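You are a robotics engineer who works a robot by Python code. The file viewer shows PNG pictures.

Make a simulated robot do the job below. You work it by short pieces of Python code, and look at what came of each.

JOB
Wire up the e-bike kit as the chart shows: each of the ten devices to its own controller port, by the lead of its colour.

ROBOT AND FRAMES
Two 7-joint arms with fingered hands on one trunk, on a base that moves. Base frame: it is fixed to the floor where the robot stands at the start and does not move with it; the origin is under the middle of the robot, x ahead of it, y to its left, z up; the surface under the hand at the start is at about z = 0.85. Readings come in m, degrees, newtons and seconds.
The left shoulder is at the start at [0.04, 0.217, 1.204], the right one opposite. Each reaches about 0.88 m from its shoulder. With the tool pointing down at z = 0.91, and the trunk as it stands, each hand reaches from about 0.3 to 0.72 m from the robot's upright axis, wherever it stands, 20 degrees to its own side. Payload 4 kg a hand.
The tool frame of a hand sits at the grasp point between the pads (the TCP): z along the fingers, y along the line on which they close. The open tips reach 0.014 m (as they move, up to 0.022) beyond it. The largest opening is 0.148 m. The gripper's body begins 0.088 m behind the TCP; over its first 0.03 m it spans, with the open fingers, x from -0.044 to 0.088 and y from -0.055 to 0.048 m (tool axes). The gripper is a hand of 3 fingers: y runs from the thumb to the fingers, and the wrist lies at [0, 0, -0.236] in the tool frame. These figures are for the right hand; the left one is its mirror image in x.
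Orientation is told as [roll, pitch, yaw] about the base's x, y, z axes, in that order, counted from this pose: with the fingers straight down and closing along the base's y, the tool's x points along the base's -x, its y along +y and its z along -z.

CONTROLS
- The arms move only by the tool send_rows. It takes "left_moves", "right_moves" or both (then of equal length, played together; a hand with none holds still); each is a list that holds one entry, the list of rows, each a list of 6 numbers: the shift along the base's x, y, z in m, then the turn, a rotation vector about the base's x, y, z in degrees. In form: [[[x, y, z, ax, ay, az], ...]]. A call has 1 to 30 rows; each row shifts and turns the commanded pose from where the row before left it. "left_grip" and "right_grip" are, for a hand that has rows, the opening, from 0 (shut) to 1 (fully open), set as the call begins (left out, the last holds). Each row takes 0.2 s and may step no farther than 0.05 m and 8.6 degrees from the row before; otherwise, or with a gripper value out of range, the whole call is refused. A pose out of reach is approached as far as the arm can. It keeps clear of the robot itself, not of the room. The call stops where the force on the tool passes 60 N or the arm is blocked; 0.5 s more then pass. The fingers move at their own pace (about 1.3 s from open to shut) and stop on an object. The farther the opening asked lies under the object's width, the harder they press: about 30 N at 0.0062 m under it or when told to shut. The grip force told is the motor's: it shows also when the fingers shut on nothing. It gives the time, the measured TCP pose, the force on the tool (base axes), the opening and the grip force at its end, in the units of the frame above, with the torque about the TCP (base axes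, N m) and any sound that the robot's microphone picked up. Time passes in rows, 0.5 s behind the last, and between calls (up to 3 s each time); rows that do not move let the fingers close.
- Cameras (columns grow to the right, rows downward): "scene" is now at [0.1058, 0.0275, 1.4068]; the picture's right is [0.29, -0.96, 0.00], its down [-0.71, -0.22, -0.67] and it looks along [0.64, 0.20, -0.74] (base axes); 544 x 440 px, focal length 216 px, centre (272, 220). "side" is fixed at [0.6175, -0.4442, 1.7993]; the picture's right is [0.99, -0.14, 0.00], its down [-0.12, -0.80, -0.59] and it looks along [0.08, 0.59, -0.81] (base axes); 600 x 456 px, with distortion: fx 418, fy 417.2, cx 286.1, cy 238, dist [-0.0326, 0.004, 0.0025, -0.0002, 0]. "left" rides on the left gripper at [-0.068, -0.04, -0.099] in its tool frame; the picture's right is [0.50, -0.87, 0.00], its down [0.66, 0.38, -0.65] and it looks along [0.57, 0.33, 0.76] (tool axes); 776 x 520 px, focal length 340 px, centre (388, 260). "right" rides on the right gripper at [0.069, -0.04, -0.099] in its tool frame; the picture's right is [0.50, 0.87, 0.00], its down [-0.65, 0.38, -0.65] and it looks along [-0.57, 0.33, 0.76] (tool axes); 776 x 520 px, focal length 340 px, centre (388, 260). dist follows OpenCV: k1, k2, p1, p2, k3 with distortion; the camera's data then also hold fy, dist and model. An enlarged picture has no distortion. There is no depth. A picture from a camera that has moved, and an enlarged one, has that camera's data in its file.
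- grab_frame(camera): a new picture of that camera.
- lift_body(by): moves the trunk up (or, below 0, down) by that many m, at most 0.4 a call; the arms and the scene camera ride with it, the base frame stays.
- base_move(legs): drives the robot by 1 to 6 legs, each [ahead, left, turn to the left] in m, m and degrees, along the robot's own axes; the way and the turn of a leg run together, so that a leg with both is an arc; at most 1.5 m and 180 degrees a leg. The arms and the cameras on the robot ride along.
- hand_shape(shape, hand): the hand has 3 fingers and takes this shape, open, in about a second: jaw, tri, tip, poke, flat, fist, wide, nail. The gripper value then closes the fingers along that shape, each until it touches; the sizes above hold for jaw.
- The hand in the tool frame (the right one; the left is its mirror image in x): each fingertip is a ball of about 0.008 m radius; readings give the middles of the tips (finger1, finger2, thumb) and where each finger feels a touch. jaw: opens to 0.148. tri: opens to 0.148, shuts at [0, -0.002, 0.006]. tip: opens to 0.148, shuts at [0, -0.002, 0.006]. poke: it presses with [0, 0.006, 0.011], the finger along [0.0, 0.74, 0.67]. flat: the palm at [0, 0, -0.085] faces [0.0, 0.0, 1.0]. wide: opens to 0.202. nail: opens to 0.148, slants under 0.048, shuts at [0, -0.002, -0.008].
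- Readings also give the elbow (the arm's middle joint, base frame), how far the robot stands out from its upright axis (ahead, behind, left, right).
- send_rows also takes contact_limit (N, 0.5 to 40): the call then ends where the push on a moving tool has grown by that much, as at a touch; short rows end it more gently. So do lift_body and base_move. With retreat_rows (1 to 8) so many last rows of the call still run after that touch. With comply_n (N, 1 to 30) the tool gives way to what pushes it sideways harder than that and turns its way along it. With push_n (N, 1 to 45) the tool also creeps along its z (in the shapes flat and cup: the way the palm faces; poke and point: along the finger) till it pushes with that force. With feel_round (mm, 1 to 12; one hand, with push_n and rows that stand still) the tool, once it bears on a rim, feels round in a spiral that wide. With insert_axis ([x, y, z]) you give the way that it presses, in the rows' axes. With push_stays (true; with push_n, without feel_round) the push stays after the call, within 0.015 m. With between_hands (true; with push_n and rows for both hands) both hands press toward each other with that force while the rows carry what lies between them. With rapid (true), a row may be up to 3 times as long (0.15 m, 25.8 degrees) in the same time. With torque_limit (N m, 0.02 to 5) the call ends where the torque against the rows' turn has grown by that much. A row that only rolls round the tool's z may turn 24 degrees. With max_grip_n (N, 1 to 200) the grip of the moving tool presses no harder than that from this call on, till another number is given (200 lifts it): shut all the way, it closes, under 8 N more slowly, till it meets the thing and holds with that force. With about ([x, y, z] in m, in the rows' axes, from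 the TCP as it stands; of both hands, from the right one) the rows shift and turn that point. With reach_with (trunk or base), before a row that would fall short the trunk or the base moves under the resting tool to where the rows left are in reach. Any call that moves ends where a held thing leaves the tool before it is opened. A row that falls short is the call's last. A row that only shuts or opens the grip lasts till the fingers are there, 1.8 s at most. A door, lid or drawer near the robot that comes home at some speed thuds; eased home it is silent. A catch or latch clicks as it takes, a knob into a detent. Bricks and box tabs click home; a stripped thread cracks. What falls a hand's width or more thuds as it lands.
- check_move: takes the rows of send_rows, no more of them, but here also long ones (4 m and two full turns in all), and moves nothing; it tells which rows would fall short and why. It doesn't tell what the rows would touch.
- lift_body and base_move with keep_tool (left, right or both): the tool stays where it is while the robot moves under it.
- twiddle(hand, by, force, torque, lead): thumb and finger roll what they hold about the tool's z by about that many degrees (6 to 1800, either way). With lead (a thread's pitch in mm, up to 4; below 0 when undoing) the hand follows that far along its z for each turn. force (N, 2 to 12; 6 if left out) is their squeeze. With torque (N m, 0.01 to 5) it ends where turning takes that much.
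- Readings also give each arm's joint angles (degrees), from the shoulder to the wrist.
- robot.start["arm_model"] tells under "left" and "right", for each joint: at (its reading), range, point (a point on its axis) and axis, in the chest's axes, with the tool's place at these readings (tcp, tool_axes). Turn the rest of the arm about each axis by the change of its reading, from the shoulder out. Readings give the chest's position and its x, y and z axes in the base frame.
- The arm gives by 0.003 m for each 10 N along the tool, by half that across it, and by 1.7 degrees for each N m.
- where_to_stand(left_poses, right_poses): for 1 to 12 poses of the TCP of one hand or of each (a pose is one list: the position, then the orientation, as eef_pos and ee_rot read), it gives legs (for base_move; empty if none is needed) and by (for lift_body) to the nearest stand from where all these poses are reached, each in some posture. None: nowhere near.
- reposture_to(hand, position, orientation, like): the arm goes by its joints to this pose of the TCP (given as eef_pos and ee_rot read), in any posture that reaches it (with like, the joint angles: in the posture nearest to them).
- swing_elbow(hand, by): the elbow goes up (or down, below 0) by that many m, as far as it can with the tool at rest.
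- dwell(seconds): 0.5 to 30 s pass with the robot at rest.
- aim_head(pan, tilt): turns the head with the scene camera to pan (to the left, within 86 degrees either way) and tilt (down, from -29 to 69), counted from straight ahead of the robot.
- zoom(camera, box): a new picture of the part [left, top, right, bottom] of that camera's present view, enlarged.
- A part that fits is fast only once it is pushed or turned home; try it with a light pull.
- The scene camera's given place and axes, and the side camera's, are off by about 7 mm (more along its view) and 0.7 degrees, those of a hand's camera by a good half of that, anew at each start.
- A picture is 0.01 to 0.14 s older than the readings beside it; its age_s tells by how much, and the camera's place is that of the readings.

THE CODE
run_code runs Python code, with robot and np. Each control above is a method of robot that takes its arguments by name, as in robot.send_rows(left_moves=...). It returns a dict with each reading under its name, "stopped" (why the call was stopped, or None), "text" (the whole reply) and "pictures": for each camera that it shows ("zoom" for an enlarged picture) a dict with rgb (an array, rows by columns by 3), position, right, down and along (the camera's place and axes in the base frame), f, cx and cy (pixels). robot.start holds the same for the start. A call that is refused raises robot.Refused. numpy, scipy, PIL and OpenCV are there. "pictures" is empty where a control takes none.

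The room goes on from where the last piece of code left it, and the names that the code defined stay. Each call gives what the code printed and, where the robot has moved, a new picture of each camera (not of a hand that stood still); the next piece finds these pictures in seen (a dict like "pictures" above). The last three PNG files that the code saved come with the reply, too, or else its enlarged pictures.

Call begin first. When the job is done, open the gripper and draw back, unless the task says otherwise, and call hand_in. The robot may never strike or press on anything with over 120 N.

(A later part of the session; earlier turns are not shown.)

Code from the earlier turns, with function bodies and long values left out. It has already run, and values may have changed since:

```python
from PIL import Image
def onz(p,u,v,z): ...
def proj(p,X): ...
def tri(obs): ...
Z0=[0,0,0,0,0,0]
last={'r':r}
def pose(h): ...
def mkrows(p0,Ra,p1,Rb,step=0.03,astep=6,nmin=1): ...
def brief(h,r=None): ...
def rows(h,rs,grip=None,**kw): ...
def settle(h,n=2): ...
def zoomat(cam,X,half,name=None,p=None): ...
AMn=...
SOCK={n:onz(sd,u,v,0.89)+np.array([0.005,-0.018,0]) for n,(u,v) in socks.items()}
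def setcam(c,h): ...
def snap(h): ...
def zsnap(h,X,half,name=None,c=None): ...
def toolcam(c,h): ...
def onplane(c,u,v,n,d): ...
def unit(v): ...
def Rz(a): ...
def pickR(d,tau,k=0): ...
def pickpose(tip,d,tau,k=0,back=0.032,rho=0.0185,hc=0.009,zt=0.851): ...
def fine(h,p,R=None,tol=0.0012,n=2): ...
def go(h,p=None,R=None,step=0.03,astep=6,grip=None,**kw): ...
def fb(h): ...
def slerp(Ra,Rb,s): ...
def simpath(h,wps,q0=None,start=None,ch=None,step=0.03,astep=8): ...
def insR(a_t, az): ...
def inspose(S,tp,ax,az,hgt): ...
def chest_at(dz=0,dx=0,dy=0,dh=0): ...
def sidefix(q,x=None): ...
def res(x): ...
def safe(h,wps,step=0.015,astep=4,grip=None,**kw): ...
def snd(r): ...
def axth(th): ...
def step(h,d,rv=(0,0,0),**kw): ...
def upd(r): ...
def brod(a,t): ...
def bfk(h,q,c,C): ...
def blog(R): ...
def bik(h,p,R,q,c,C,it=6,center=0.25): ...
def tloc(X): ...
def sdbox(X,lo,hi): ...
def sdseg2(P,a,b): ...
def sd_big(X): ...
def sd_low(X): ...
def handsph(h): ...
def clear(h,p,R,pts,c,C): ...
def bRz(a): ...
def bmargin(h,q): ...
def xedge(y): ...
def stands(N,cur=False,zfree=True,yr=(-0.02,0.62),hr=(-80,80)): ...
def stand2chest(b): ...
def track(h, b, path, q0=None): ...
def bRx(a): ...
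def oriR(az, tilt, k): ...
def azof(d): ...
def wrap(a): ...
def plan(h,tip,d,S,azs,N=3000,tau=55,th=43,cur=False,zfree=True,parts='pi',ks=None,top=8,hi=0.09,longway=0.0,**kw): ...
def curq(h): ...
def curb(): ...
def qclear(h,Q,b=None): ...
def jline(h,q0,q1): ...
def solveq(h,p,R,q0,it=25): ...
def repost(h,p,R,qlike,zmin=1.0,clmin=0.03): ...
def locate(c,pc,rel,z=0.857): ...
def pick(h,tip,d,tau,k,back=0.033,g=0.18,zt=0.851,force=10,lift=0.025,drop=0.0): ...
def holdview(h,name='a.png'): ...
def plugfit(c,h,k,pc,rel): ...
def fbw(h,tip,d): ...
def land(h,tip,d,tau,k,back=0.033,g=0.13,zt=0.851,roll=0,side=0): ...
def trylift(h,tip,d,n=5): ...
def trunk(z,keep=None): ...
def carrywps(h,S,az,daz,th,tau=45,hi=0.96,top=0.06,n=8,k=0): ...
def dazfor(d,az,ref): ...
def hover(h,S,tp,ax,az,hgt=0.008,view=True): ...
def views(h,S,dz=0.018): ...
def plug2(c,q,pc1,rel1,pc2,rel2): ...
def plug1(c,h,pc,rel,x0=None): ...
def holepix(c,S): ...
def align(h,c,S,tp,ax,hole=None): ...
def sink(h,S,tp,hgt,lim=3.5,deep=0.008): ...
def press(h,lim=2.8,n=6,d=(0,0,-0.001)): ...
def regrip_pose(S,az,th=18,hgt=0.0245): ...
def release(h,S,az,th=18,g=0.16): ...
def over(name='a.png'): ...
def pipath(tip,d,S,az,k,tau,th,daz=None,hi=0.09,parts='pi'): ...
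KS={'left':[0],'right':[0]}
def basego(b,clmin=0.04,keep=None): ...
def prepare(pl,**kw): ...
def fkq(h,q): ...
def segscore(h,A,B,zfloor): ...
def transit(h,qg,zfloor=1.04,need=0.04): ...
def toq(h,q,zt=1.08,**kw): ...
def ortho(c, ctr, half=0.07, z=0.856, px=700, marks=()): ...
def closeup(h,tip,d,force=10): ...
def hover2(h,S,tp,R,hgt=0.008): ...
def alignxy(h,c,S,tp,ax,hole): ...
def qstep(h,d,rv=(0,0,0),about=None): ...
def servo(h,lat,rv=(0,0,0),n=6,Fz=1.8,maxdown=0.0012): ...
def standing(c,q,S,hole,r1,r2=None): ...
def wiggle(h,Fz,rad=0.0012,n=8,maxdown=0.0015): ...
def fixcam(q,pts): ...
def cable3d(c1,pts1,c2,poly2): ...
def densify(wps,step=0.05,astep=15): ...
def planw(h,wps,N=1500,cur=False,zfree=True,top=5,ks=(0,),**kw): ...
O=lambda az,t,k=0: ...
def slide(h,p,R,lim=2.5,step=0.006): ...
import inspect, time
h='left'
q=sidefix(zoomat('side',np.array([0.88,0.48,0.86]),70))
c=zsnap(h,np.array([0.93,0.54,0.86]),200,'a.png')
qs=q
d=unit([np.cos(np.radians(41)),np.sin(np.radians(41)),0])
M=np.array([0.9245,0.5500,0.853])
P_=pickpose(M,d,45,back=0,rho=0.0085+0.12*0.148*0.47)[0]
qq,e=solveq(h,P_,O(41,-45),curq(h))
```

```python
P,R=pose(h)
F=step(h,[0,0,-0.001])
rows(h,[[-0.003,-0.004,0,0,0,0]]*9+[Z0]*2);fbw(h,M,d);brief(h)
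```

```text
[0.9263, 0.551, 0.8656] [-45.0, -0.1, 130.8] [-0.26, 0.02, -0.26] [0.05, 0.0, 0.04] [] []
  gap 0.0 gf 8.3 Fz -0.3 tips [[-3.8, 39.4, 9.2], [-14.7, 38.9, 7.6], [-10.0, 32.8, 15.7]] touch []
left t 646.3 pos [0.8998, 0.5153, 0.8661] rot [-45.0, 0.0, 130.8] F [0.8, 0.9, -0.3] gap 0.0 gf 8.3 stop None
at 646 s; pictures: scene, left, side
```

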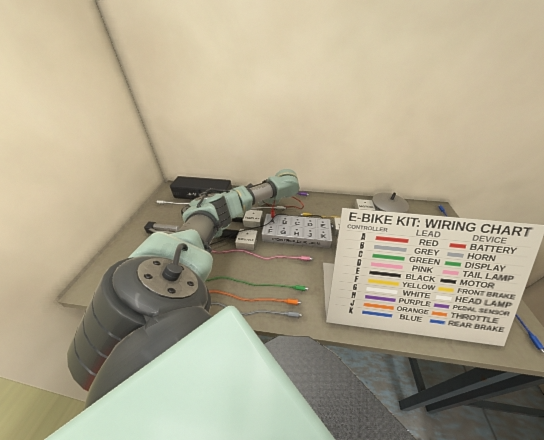

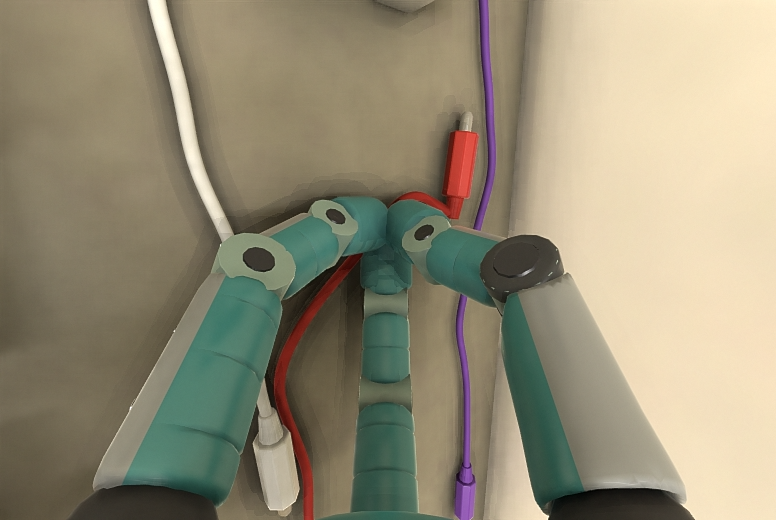

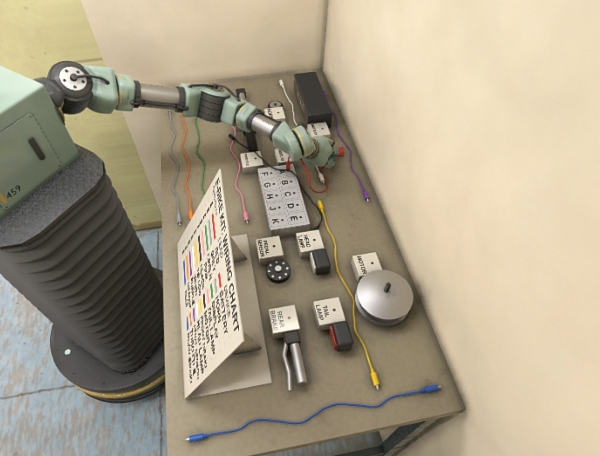

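```python
rows(h,[[0,0,0.004,0,0,0]]*5+[[0,0,0.007,0,0,0]]*10+[Z0]*3);fb(h);brief(h)
P,R=pose(h);q=sidefix(zoomat('side',P+[0.02,0,-0.03],45,'a.png'))
```

```text
gap 0.0 gf 8.0 F [-0.2, -0.3, -0.5] tips [[-0.0062, 0.0031, 0.0059], [0.0047, 0.0039, 0.0074], [0.0, -0.0062, 0.006]] touch None
left t 650.1 pos [0.9001, 0.5159, 0.9556] rot [-45.0, 0.0, 130.8] F [-0.2, -0.3, -0.5] gap 0.0 gf 8.0 stop None
at 650 s; pictures: scene, left, side, a.png
```

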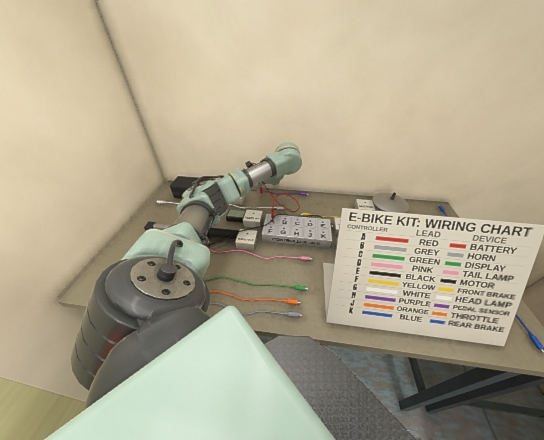

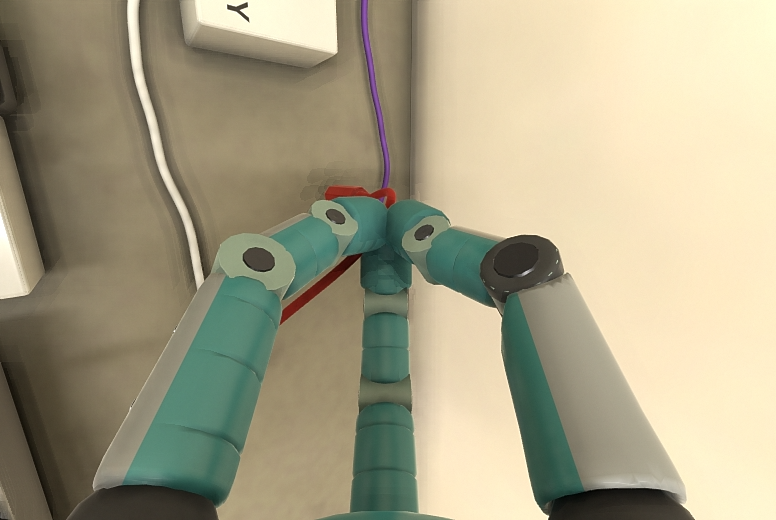

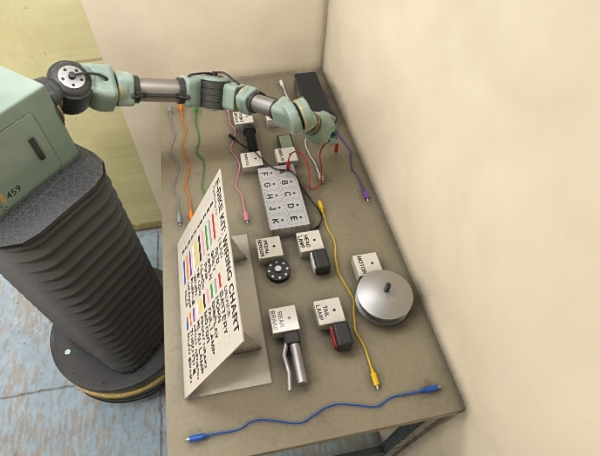

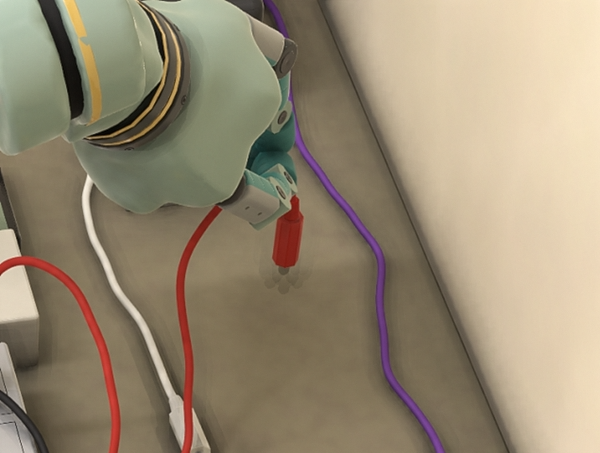

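```python
c=snap(h);print(onz(q,285,277,0.8505))
P,R=pose(h)
safe(h,[(P+[-0.012,0.01,0.008],O(55,-45))],step=0.006)
P,R=pose(h);dd=unit([np.cos(np.radians(80)),np.sin(np.radians(80)),0])
wp=[(P-dd*0.004+[0,0,-0.018],O(58,-45)),(P-dd*0.03+[0,0,-0.035],O(63,-45)),(P-dd*0.065+[0,0,-0.07],O(70,-45)),(np.r_[(P-dd*0.085)[:2],0.872],O(75,-45))]
safe(h,wp,step=0.006);brief(h)
q=sidefix(zoomat('side',pose(h)[0]+[0.0,0.03,0],45,'a.png'))
```

```text
[0.9283 0.5407 0.8505]
Traceback (most recent call last):
  File "code108", line 6, in <module>
    safe(h,wp,step=0.006);brief(h)
    ~~~~^^^^^^^^^^^^^^^^^
  File "code33", line 23, in safe
    if not t.startswith('every'): raise Exception(t)
                                  ^^^^^^^^^^^^^^^^^^
Exception: left hand would fall short: row 4 (row 4: the arm is stretched; short by 0.013 m and 2.0 degrees; the last pose is in reach with the trunk moved by -0.05 m; with reach_with the robot looks for a place from which the rows are in reach)
left fingertips at the last pose, as now bent (base frame): [[0.867, 0.445, 0.866], [0.878, 0.443, 0.865], [0.874, 0.45, 0.873]]
at 652 s; pictures: scene, left, side
```

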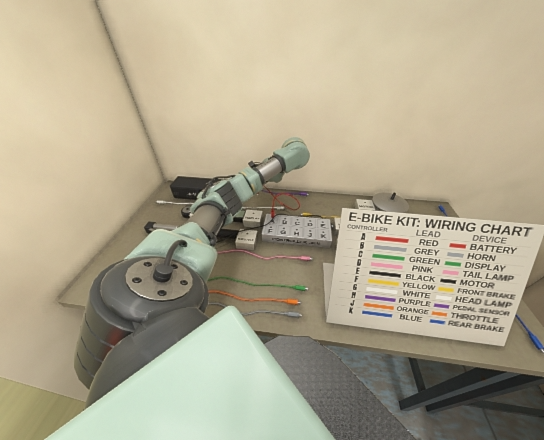

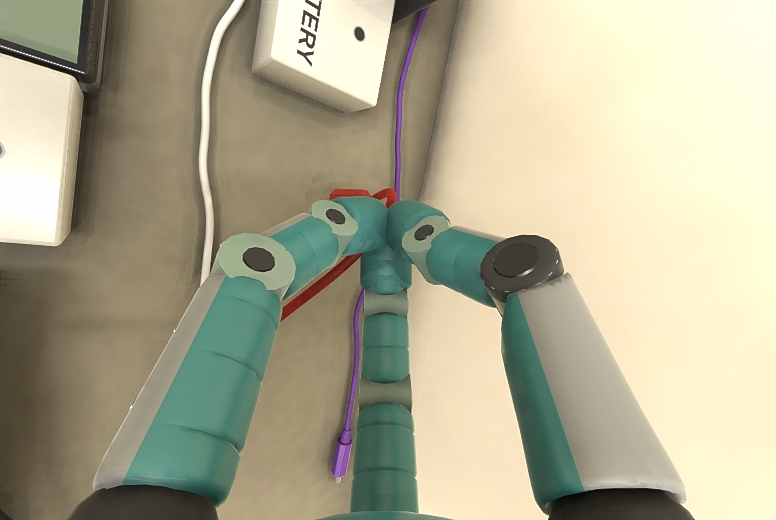

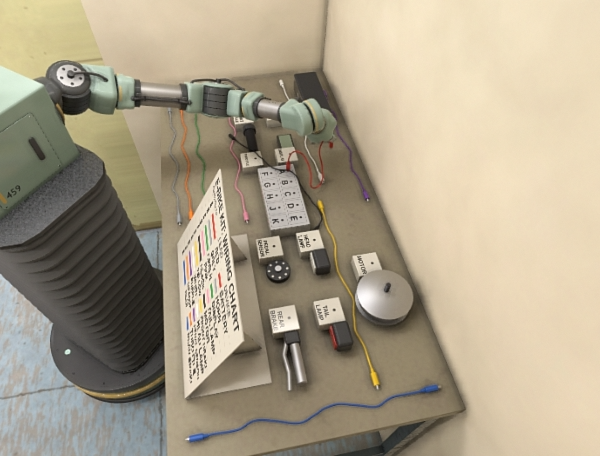

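```python
P0=np.array([0.911,0.533,0.963]);dd=unit([np.cos(np.radians(55)),np.sin(np.radians(55)),0]);R=O(52,-45)
wp=[(P0,R),(P0-dd*0.003+[0,0,-0.018],R),(P0-dd*0.022+[0,0,-0.035],R),(P0-dd*0.05+[0,0,-0.07],R),(np.r_[(P0-dd*0.066)[:2],0.872],R)]
safe(h,wp,step=0.006);brief(h)
rows(h,[Z0]*4,grip=0.19)
safe(h,[(pose(h)[0]+[0.01,0.014,0.03],R)],step=0.006)
c=zsnap(h,pose(h)[0]+[0.01,0.02,-0.04],160,'a.png')
```

```text
left t 658.0 pos [0.8731, 0.4819, 0.872] rot [-44.9, 0.0, 142.4] F [0.4, -0.1, 0.4] gap 0.0 gf 8.3 stop None
at 662 s; pictures: scene, left, side, a.png
```

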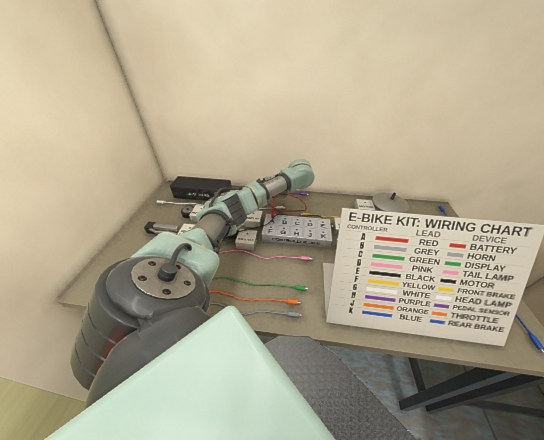

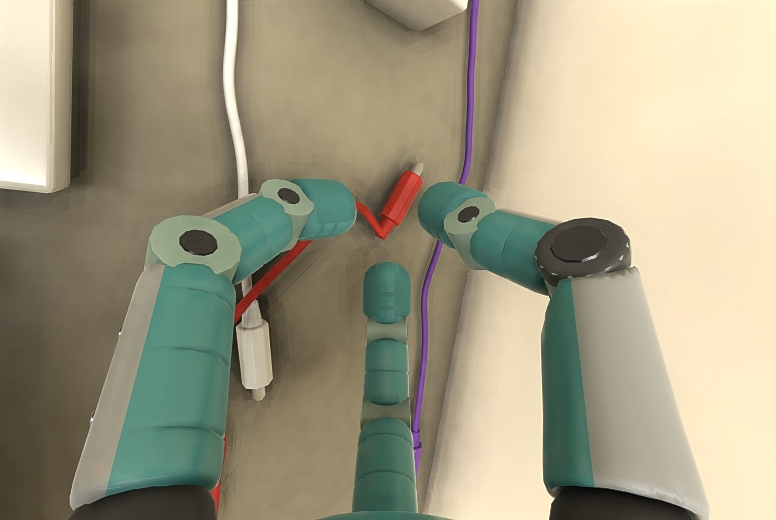

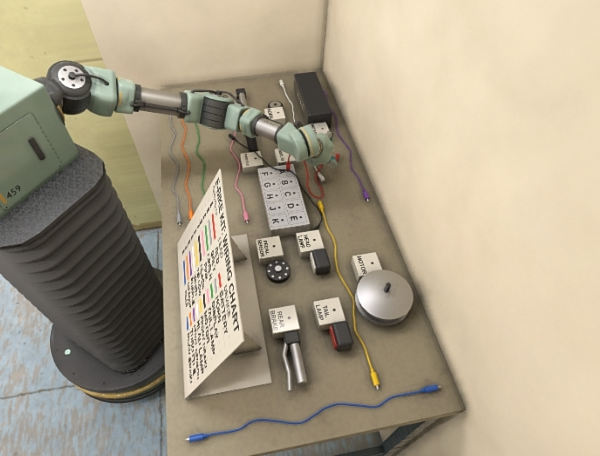

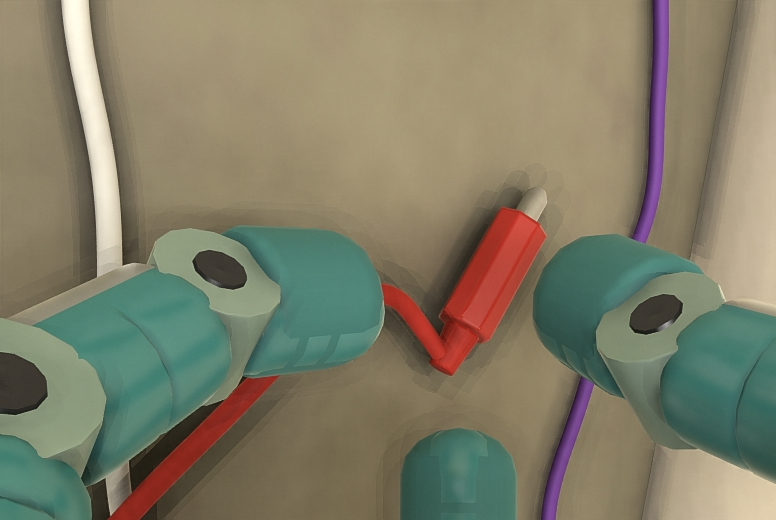

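```python
RED=locate(c,(538,197),(443,372))
safe(h,[(np.array([0.86,0.48,1.03]),O(52,-45))],step=0.012)
q=sidefix(zoomat('side',np.array([0.60,0.63,0.86]),25,'a.png'));brief(h)
```

```text
tip [0.9353 0.5393 0.857 ] az 66.9 len 0.0491
left t 664.9 pos [0.8612, 0.4814, 1.0288] rot [-44.8, -0.2, 141.8] F [0.3, -0.1, -0.4] gap 0.0278 gf 0.1 stop None
at 665 s; pictures: scene, left, side, a.png
```

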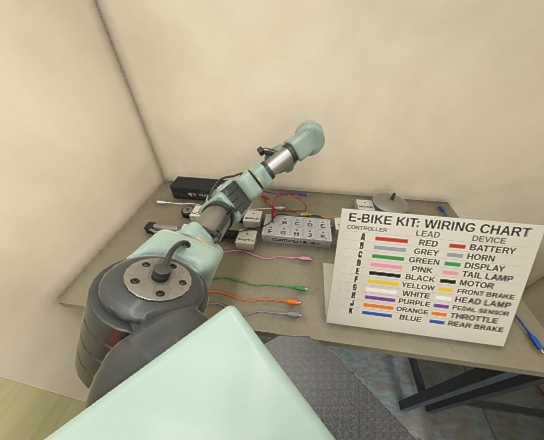

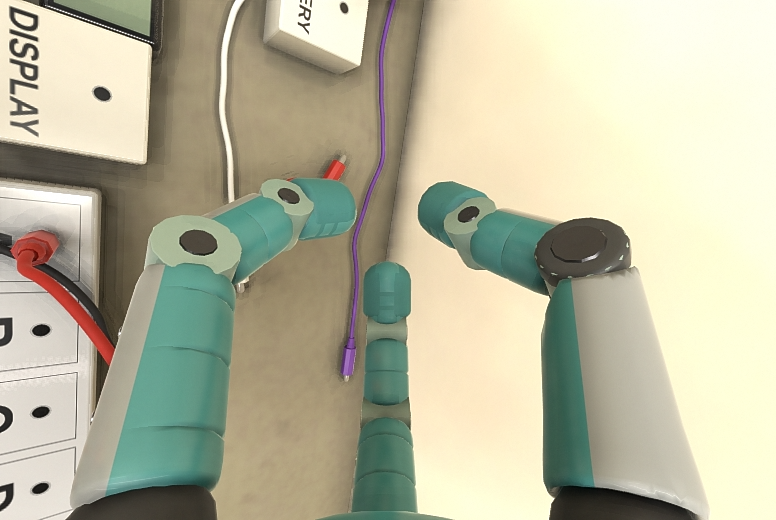

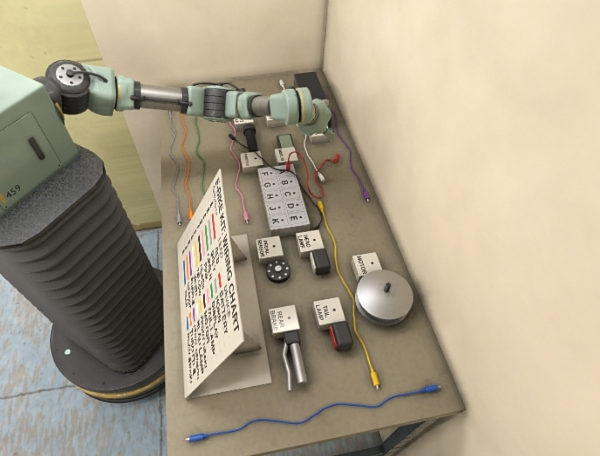

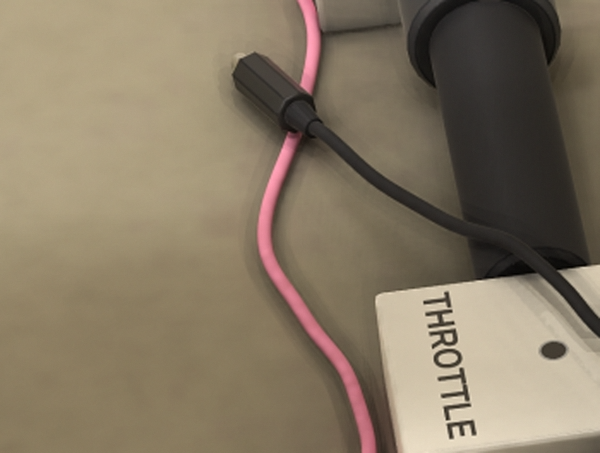

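```python
A=onz(q,240,62,0.854);print(A)
for z in [0.857,0.865,0.875,0.885]:
    B=onz(q,315,128,z);print(z,B,np.linalg.norm(A-B),azof(A-B))
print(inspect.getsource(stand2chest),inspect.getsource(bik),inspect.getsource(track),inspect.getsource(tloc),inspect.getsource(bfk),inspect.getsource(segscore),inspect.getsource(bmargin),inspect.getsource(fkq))
print(AMn['left']['rg'],AMn['right']['rg'])
```

```text
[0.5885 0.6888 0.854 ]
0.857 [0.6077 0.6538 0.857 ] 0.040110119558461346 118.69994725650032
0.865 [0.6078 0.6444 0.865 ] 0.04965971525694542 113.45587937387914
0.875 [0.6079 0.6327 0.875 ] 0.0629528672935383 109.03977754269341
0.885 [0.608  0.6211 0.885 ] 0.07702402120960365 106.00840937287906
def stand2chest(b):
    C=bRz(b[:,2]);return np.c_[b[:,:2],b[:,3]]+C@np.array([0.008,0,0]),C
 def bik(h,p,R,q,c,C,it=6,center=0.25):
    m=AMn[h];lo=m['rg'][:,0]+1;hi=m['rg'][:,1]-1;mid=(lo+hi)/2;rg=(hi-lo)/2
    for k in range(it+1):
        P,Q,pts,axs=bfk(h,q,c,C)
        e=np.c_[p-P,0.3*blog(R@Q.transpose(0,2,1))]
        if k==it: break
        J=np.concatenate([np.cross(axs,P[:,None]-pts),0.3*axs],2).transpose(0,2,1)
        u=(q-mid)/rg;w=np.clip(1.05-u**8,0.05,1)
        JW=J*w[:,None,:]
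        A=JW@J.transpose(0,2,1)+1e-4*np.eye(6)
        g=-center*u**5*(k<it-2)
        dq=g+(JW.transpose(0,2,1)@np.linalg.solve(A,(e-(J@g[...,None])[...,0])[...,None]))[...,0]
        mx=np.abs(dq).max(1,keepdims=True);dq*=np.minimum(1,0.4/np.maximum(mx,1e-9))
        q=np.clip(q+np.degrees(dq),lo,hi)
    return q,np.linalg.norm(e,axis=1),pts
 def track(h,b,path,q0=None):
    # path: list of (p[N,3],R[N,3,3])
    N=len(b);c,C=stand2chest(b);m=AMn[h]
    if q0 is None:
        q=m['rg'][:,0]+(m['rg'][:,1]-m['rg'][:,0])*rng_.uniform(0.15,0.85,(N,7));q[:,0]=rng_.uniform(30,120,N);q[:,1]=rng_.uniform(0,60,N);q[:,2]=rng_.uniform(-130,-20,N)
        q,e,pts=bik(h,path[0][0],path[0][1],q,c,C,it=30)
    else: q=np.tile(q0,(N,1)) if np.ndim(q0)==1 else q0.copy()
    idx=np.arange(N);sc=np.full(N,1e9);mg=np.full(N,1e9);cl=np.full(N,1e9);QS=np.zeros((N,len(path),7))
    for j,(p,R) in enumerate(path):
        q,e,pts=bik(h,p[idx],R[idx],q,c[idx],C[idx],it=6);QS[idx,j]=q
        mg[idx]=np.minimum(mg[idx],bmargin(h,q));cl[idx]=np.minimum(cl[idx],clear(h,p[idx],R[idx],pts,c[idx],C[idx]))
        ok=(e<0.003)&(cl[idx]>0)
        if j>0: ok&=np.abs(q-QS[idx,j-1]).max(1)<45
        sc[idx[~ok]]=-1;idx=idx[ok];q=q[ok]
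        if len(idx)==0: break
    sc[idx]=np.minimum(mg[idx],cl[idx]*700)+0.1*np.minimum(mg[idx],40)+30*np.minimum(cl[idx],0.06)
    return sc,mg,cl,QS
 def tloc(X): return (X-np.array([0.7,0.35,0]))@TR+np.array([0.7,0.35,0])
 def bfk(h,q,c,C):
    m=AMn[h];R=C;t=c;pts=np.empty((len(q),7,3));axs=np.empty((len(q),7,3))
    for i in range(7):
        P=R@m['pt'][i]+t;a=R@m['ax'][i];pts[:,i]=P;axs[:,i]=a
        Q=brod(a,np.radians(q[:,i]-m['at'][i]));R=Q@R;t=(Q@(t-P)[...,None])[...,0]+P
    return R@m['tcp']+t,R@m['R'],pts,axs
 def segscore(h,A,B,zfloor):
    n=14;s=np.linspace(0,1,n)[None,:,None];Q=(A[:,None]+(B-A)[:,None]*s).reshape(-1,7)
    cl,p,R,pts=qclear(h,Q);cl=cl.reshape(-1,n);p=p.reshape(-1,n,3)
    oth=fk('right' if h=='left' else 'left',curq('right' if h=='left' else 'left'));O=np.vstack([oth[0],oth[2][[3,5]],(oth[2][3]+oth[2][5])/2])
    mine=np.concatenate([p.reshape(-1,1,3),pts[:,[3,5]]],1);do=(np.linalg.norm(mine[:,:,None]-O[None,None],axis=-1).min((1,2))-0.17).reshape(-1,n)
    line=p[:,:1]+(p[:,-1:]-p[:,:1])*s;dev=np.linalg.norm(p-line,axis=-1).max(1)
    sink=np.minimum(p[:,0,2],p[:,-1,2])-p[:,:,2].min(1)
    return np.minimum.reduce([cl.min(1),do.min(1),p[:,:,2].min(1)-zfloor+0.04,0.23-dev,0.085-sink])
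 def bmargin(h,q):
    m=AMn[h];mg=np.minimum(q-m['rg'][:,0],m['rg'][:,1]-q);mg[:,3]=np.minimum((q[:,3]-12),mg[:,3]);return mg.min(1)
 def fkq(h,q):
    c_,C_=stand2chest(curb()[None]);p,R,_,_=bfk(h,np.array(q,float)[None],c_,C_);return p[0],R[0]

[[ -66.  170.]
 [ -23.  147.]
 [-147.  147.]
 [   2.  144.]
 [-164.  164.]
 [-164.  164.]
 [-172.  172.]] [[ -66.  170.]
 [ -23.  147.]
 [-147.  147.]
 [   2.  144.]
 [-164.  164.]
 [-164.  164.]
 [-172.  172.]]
at 665 s; pictures: none, as the robot has not moved
```

```python
def dv(az): return np.array([np.cos(np.radians(az)),np.sin(np.radians(az)),0.])
tip=np.array([0.5875,0.691,0.855]);d=dv(113)
print(KS)
pl=plan('left',tip,d,SOCK['E'],np.arange(60,200,10),N=3000,tau=48,th=35,ks=[0],top=4)
pl2=plan('left',tip,d,SOCK['E'],np.arange(60,200,10),N=1500,tau=48,th=35,ks=[0],top=4,cur=True)
pr=plan('right',tip,d,SOCK['E'],np.arange(60,300,10),N=3000,tau=48,th=35,ks=[0],top=4)
```

```text
{'left': [0], 'right': [0]}
left feasible 248
0 b [  0.07   0.2  -40.99   1.3 ] az 120.0 k 0.0 daz 7 mg 44 cl 0.026 [  51.   94.  -93.   91.  108. -113.   16.] [ 40.  83. -70.  94.  99. -31.  -6.]
1 b [  0.05   0.12 -28.6    1.33] az 110.0 k 0.0 daz -3 mg 40 cl 0.026 [  49.   76.  -81.   68.   97. -114.   -1.] [ 37.  60. -45.  65. 117. -64. -40.]
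2 b [  0.06   0.17 -35.34   1.3 ] az 130.0 k 0.0 daz 17 mg 44 cl 0.026 [  60.   87.  -97.   84.  106. -117.   11.] [ 43.  77. -67.  93.  87. -37.  12.]
3 b [  0.04   0.39 -57.87   1.32] az 140.0 k 0.0 daz 27 mg 38 cl 0.026 [  46.   93.  -94.   98.  119. -110.   34.] [ 36.  79. -67. 100.  51. -47.  77.]
left feasible 198
0 b [  0.06   0.34 -39.5    1.33] az 80.0 k 0.0 daz -33 mg 32 cl 0.026 [  64.   76. -101.   94.  122. -128.   41.] [ 48.  49. -49.  55. 121. -79. -50.]
1 b [  0.06   0.34 -39.5    1.32] az 130.0 k 0.0 daz 17 mg 32 cl 0.026 [  69.   76. -106.   94.  122. -128.   41.] [ 48.  61. -68.  92.  66. -50.  42.]
2 b [  0.06   0.34 -39.5    1.32] az 120.0 k 0.0 daz 7 mg 32 cl 0.026 [  65.   76. -101.   94.  122. -129.   41.] [ 47.  61. -66.  88.  79. -46.  18.]
3 b [  0.06   0.34 -39.5    1.32] az 120.0 k 0.0 daz 7 mg 31 cl 0.026 [  64.   76. -100.   94.  122. -130.   42.] [ 46.  61. -66.  87.  79. -46.  18.]
right feasible 40
0 b [ 0.01  0.32 79.09  1.27] az 120.0 k 0.0 daz 7 mg 32 cl 0.026 [ 51.  90. -84.  91. -39.  32. -88.] [  -1.  105.  -58.   94. -122.   69.  -50.]
1 b [-0.    0.58 27.15  1.28] az 110.0 k 0.0 daz -3 mg 27 cl 0.026 [ 62.  43. -69.  68. -84.  78. -99.] [  84.   47. -118.   55. -135.   87.  -90.]
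2 b [-0.09  0.57 64.21  1.1 ] az 140.0 k 0.0 daz 27 mg 25 cl 0.026 [  62.   98.  -67.   77.  -63.   86. -105.] [  24.  118.  -72.   76. -104.   53. -112.]
3 b [ 0.04  0.51 73.52  1.33] az 120.0 k 0.0 daz 7 mg 17 cl 0.026 [ -19.  102.  -52.  102. -126.  -39.   29.] [ -20.  105.  -71.   95. -130.   33.  -20.]
at 665 s; pictures: none, as the robot has not moved
```

```python
PL=pl2[2];prepare(PL)
P_,R_=pickpose(tip,d,48,back=0.041,rho=0.019)[0],O(113,-48)
safe(h,[(P_+[0,0,0.10],R_),(P_+[0,0,0.04],R_)],grip=0.16);brief(h);print(curq(h))
c=zsnap(h,tip-0.025*d,150,'a.png');q=sidefix(zoomat('side',np.array([0.60,0.66,0.87]),25,'b.png'))
```

```text
trunk [0.065, 0.3439, 1.3327] None
transit score 0.08 [[115.0, 82.0, -137.0, 105.0, 149.0, -155.0, 60.0]]
left t 674.7 pos [0.6031, 0.6566, 0.911] rot [-48.0, -0.2, -157.0] F [1.2, 0.1, 0.4] gap 0.0242 gf 0.0 stop None
[  73.6   67.9 -121.4   86.1  117.2 -110.8   32.3]
at 675 s; pictures: scene, right, left, side, a.png, b.png
```

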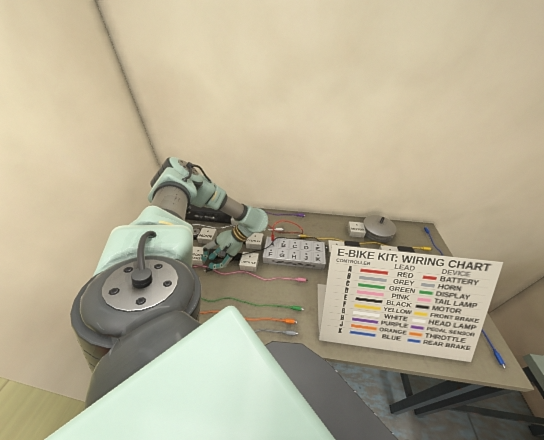

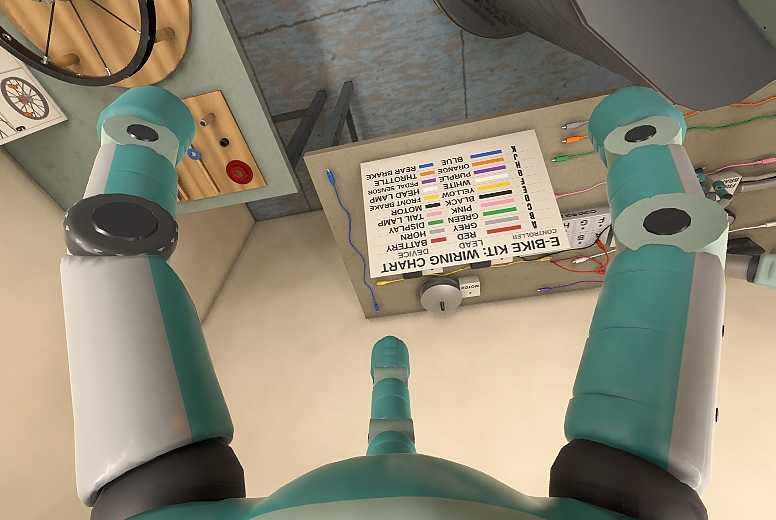

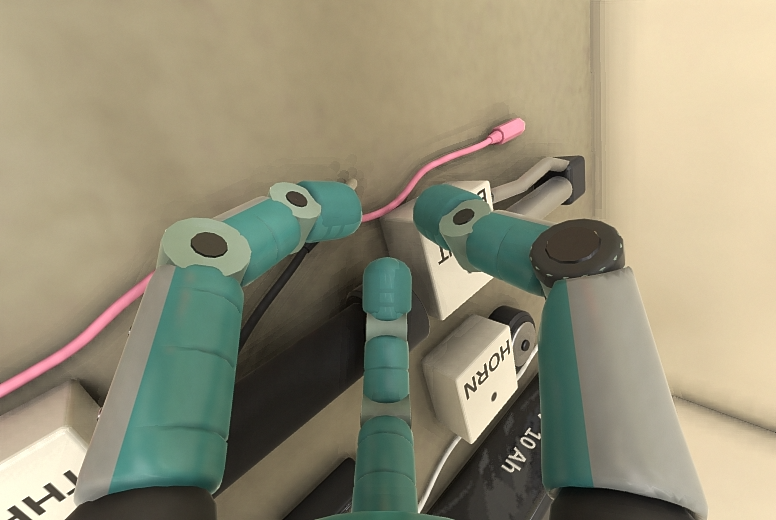

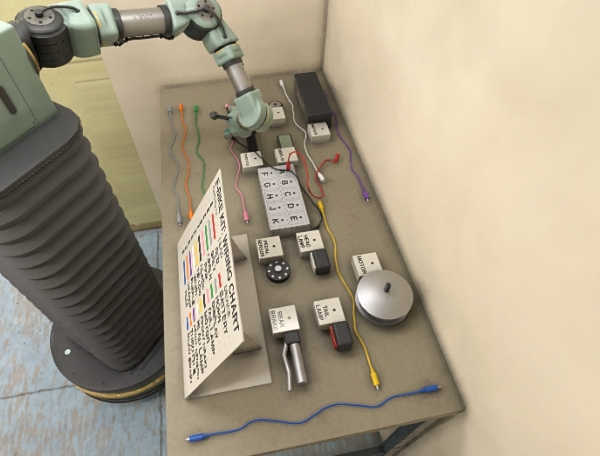

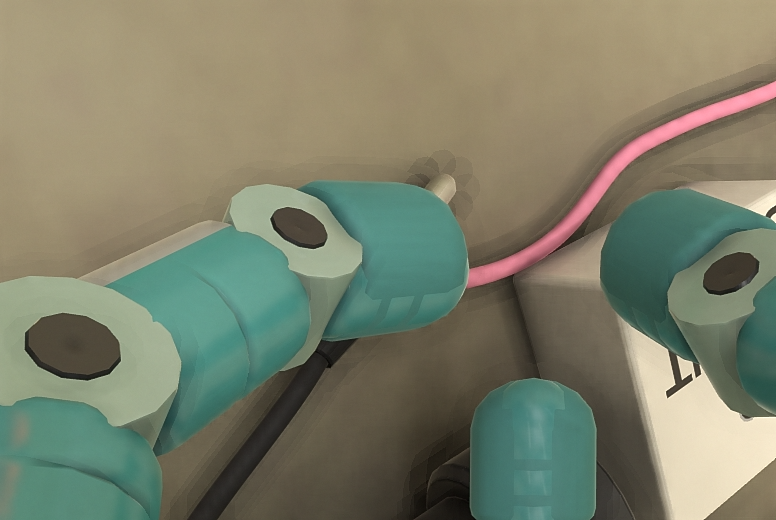

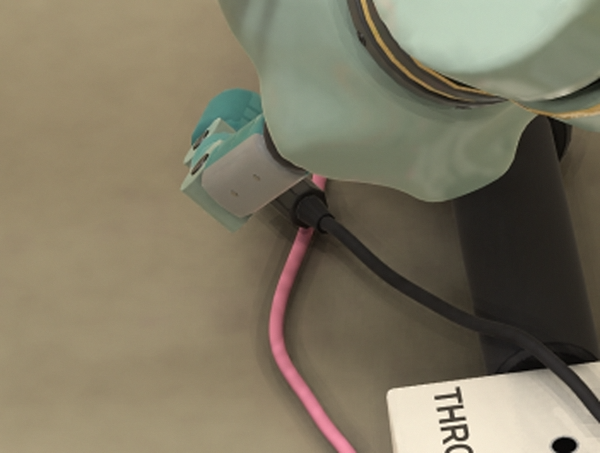

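```python
B,e=tri([(c,325,356),(q,326,223)]);print(B,e)
for z in [0.853,0.856,0.86]:
    A=onz(c,444,186,z);print(A,np.linalg.norm(A-B),azof(A-B))
print(tri([(c,215,505),(q,375,268)]))
safe(h,[(P_+[0,0,0.022],R_)],step=0.008,grip=0.19);c2=zsnap(h,tip-0.025*d,150,'a.png')
```

```text
[0.607  0.6455 0.8636] [0.0007, 0.0007]
[0.5876 0.6862 0.853 ] 0.04631835398375574 115.5010211053022
[0.5871 0.6842 0.856 ] 0.04425287989534895 117.25670760995081
[0.5863 0.6816 0.86  ] 0.041827795699191476 119.78989093845176
(array([0.6193, 0.6162, 0.8711]), [0.0005, 0.0005])
at 676 s; pictures: scene, left, side, a.png
```

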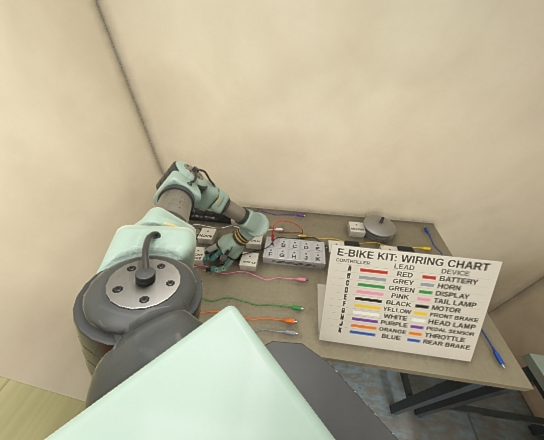

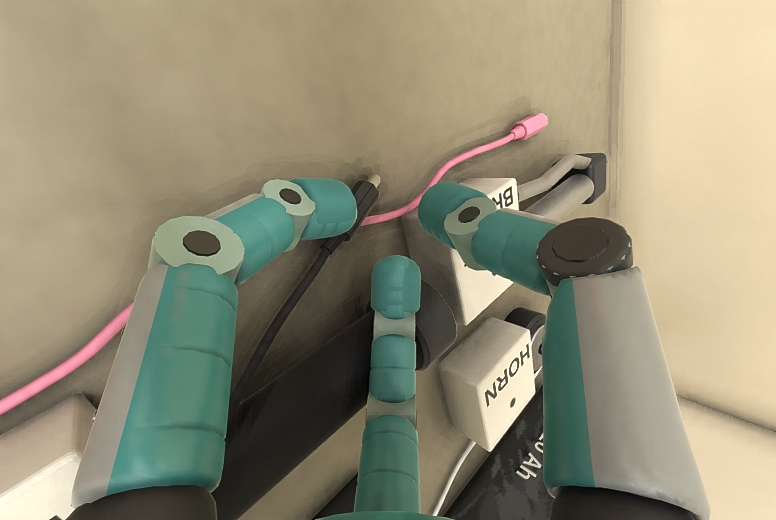

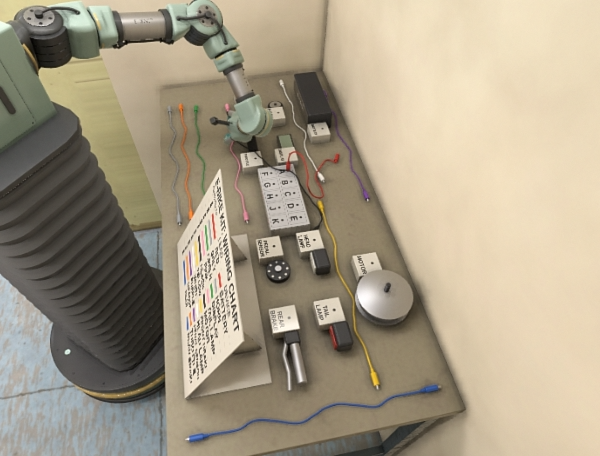

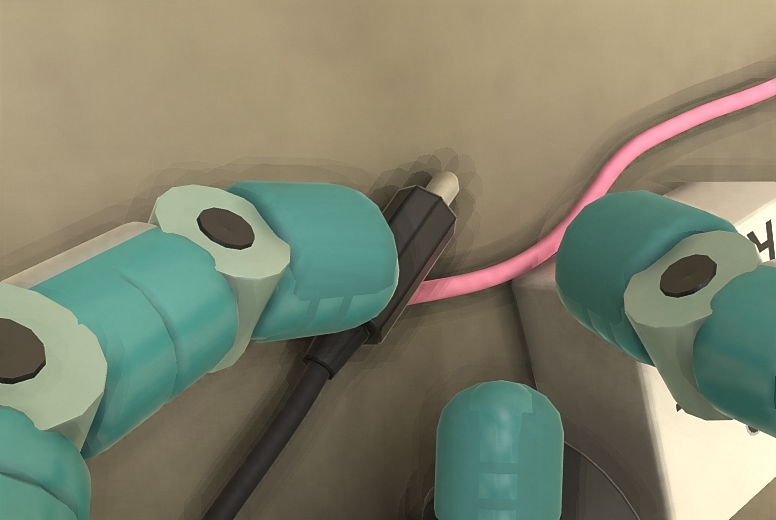

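```python
fbw(h,tip,d);brief(h);print(last['r'].get('left_mean force'))
P,R=pose(h)
for t in last['r'].get('left_touch') or []:
    if t: print(P+R@np.array(t))
```

```text
gap 0.0267 gf 0.1 Fz 9.5 tips [[18.6, 45.2, 32.1], [-18.4, 41.4, 36.7], [0.7, 22.6, 57.3]] touch [None, [-37.8, 62.8, 35.0], None]
left t 676.3 pos [0.6037, 0.6529, 0.8947] rot [-47.7, 0.8, -156.9] F [-2.7, -0.3, 9.5] gap 0.0267 gf 0.1 stop None
[-2.0, -0.05, 7.68]
[0.6468 0.648  0.8855]
at 676 s; pictures: none, as the robot has not moved
```

```python
safe(h,[(P+[-0.003,0,0.02],R),(P+[0,-0.02,0.09],R)],step=0.008);brief(h)
Pv=np.array([0.672,0.515,0.93])
safe(h,[(P+[0.02,-0.06,0.10],O(113,-20)),(Pv+[0,0,0.04],O(125,20,0)),(Pv,O(125,30,0))],step=0.012,grip=0.12);brief(h);print(curq(h))
c=zsnap(h,np.array([0.672,0.515,0.8875]),170,'a.png');q=sidefix(zoomat('side',np.array([0.672,0.515,0.8875]),30,'b.png'));print(proj(q,SOCK['throttle']),proj(c,SOCK['throttle']))
```

```text
left t 679.5 pos [0.6043, 0.6342, 0.9845] rot [-47.9, 0.2, -156.8] F [-0.7, -0.3, -0.4] gap 0.0277 gf 0.1 stop None
left t 684.4 pos [0.6716, 0.5132, 0.9306] rot [29.8, -0.1, -144.9] F [-0.2, 0.1, 0.5] gap 0.0179 gf 0.0 stop None
[  77.8   93.4 -118.7  106.4   80.6  -24.3   10.3]
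[264.8052 175.6688] [442.5465 233.1663]
at 684 s; pictures: scene, left, side, a.png, b.png
```

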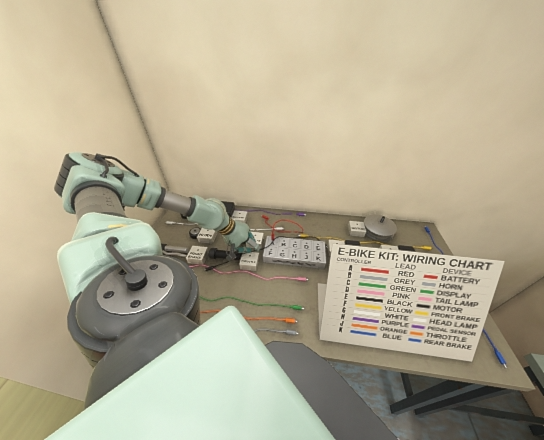

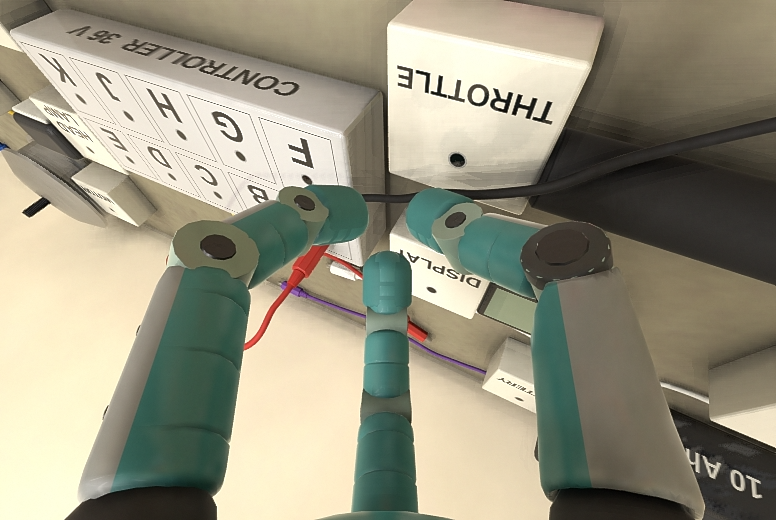

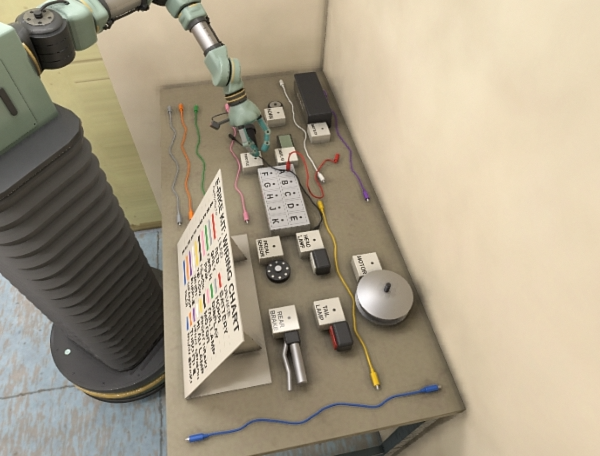

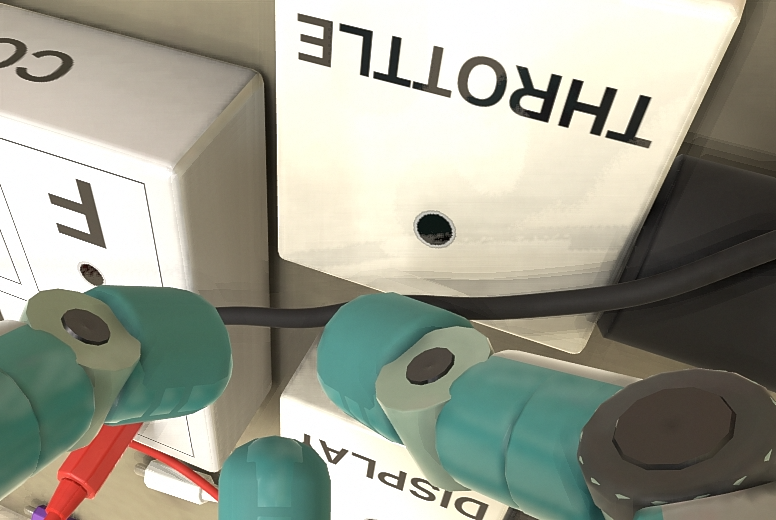

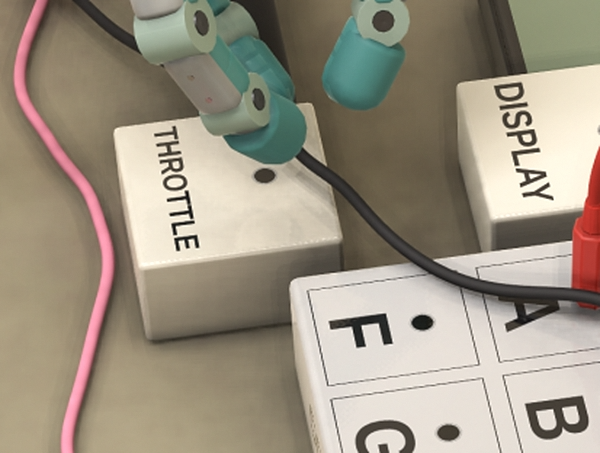

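```python
off=SOCK['throttle']-onz(c,434,229,0.8855);print(off)
cc=dict(c,position=c['position']+off)
X=cable3d(cc,[(230,316),(300,318),(400,305),(470,308)],q,[(270,125),(300,152),(335,180),(370,220),(410,255),(460,282)])
print(X-off)
```

```text
[ 0.0004  0.0016 -0.0002]
(230, 316) [0.6922 0.4875 0.8973] [0.0, 0.0]
(300, 318) [0.6851 0.5035 0.8971] [0.0, 0.0]
(400, 305) [0.6768 0.5218 0.8927] [0.0, 0.0]
(470, 308) [0.6674 0.5344 0.8963] [0.0005, 0.0005]
[[0.6918 0.4859 0.8975]
 [0.6847 0.5018 0.8973]
 [0.6764 0.5201 0.8928]
 [0.667  0.5328 0.8964]]
at 684 s; pictures: none, as the robot has not moved
```

```python
def tipsw(P,R,g):
    r=0.008+0.074*g;return np.array([P+R@np.array([r*np.cos(a),r*np.sin(a),0.006]) for a in np.radians([150,30,270])])
def down(h,P,R,lim=2.5,step=0.004):
    P0,Ra=pose(h);t=robot.check_move(**{h+'_moves':[mkrows(P0,Ra,P,R,0.05,15)]})['text']
    if not t.startswith('every'): raise Exception(t)
    r=rows(h,mkrows(P0,Ra,P,R,step,3),contact_limit=lim);st=r['stopped'];settle(h,1);return st
def cablegrab(h,M,caz,az,g=0.22,up=0.03):
    R=O(az,0);n=dv(caz+90);T=tipsw(np.zeros(3),R,g)@n;mid=(T.max()+T.min())/2 if True else 0
    srt=np.sort(T);mid=(srt[0]+srt[1])/2 if srt[1]-srt[0]>srt[2]-srt[1] else (srt[1]+srt[2])/2
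    P=np.array(M)+[0,0,0.005]-n*mid*0.7;print(tipsw(P,R,g))
    safe(h,[(P+[0,0,up],R)],step=0.012,grip=g);fine(h,P+[0,0,up],R);down(h,P,R)
    for g_ in [0.12,0.06,0]: rows(h,[Z0]*2,grip=g_,max_grip_n=10)
    settle(h,2);fb(h)
for az in [85,145]: print(az,tipsw(np.array([0.679,0.513,0.9]),O(az,0),0.22))
Mb=np.array([0.679,0.513,0.896])
az=85 if (tipsw(np.zeros(3),O(85,0),0.22)@dv(25)).max()>0.02 else 145
cablegrab(h,Mb,115,az)
rows(h,[[0,0,0.005,0,0,0]]*4+[[0,0,0.01,0,0,0]]*8+[Z0]*2);fb(h);print(curq(h))
```

```text
85 [[0.657  0.5027 0.894 ]
 [0.6989 0.4991 0.894 ]
 [0.6811 0.5372 0.894 ]]
145 [[0.6769 0.4888 0.894 ]
 [0.701  0.5233 0.894 ]
 [0.6591 0.5269 0.894 ]]
[[0.673  0.487  0.895 ]
 [0.6972 0.5215 0.895 ]
 [0.6553 0.5251 0.895 ]]
STOP stopped in row 2 (left hand): the held thing left the tool; the commanded pose is now the measured one
  gap 0.0115 gf 9.6 F [-0.4, -1.6, 0.2] tips [[-0.0073, 0.0037, 0.0029], [0.0072, 0.0034, 0.0029], [0.0002, -0.0087, 0.0035]] touch None
  gap 0.0112 gf 10.0 F [0.9, 0.6, -0.5] tips [[-0.0082, 0.0032, 0.0028], [0.0072, 0.0034, 0.0029], [0.0002, -0.0087, 0.0035]] touch None
[  96.5   83.6 -115.1  102.3  111.4  -84.9   48.2]
at 698 s; pictures: scene, left, side
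```

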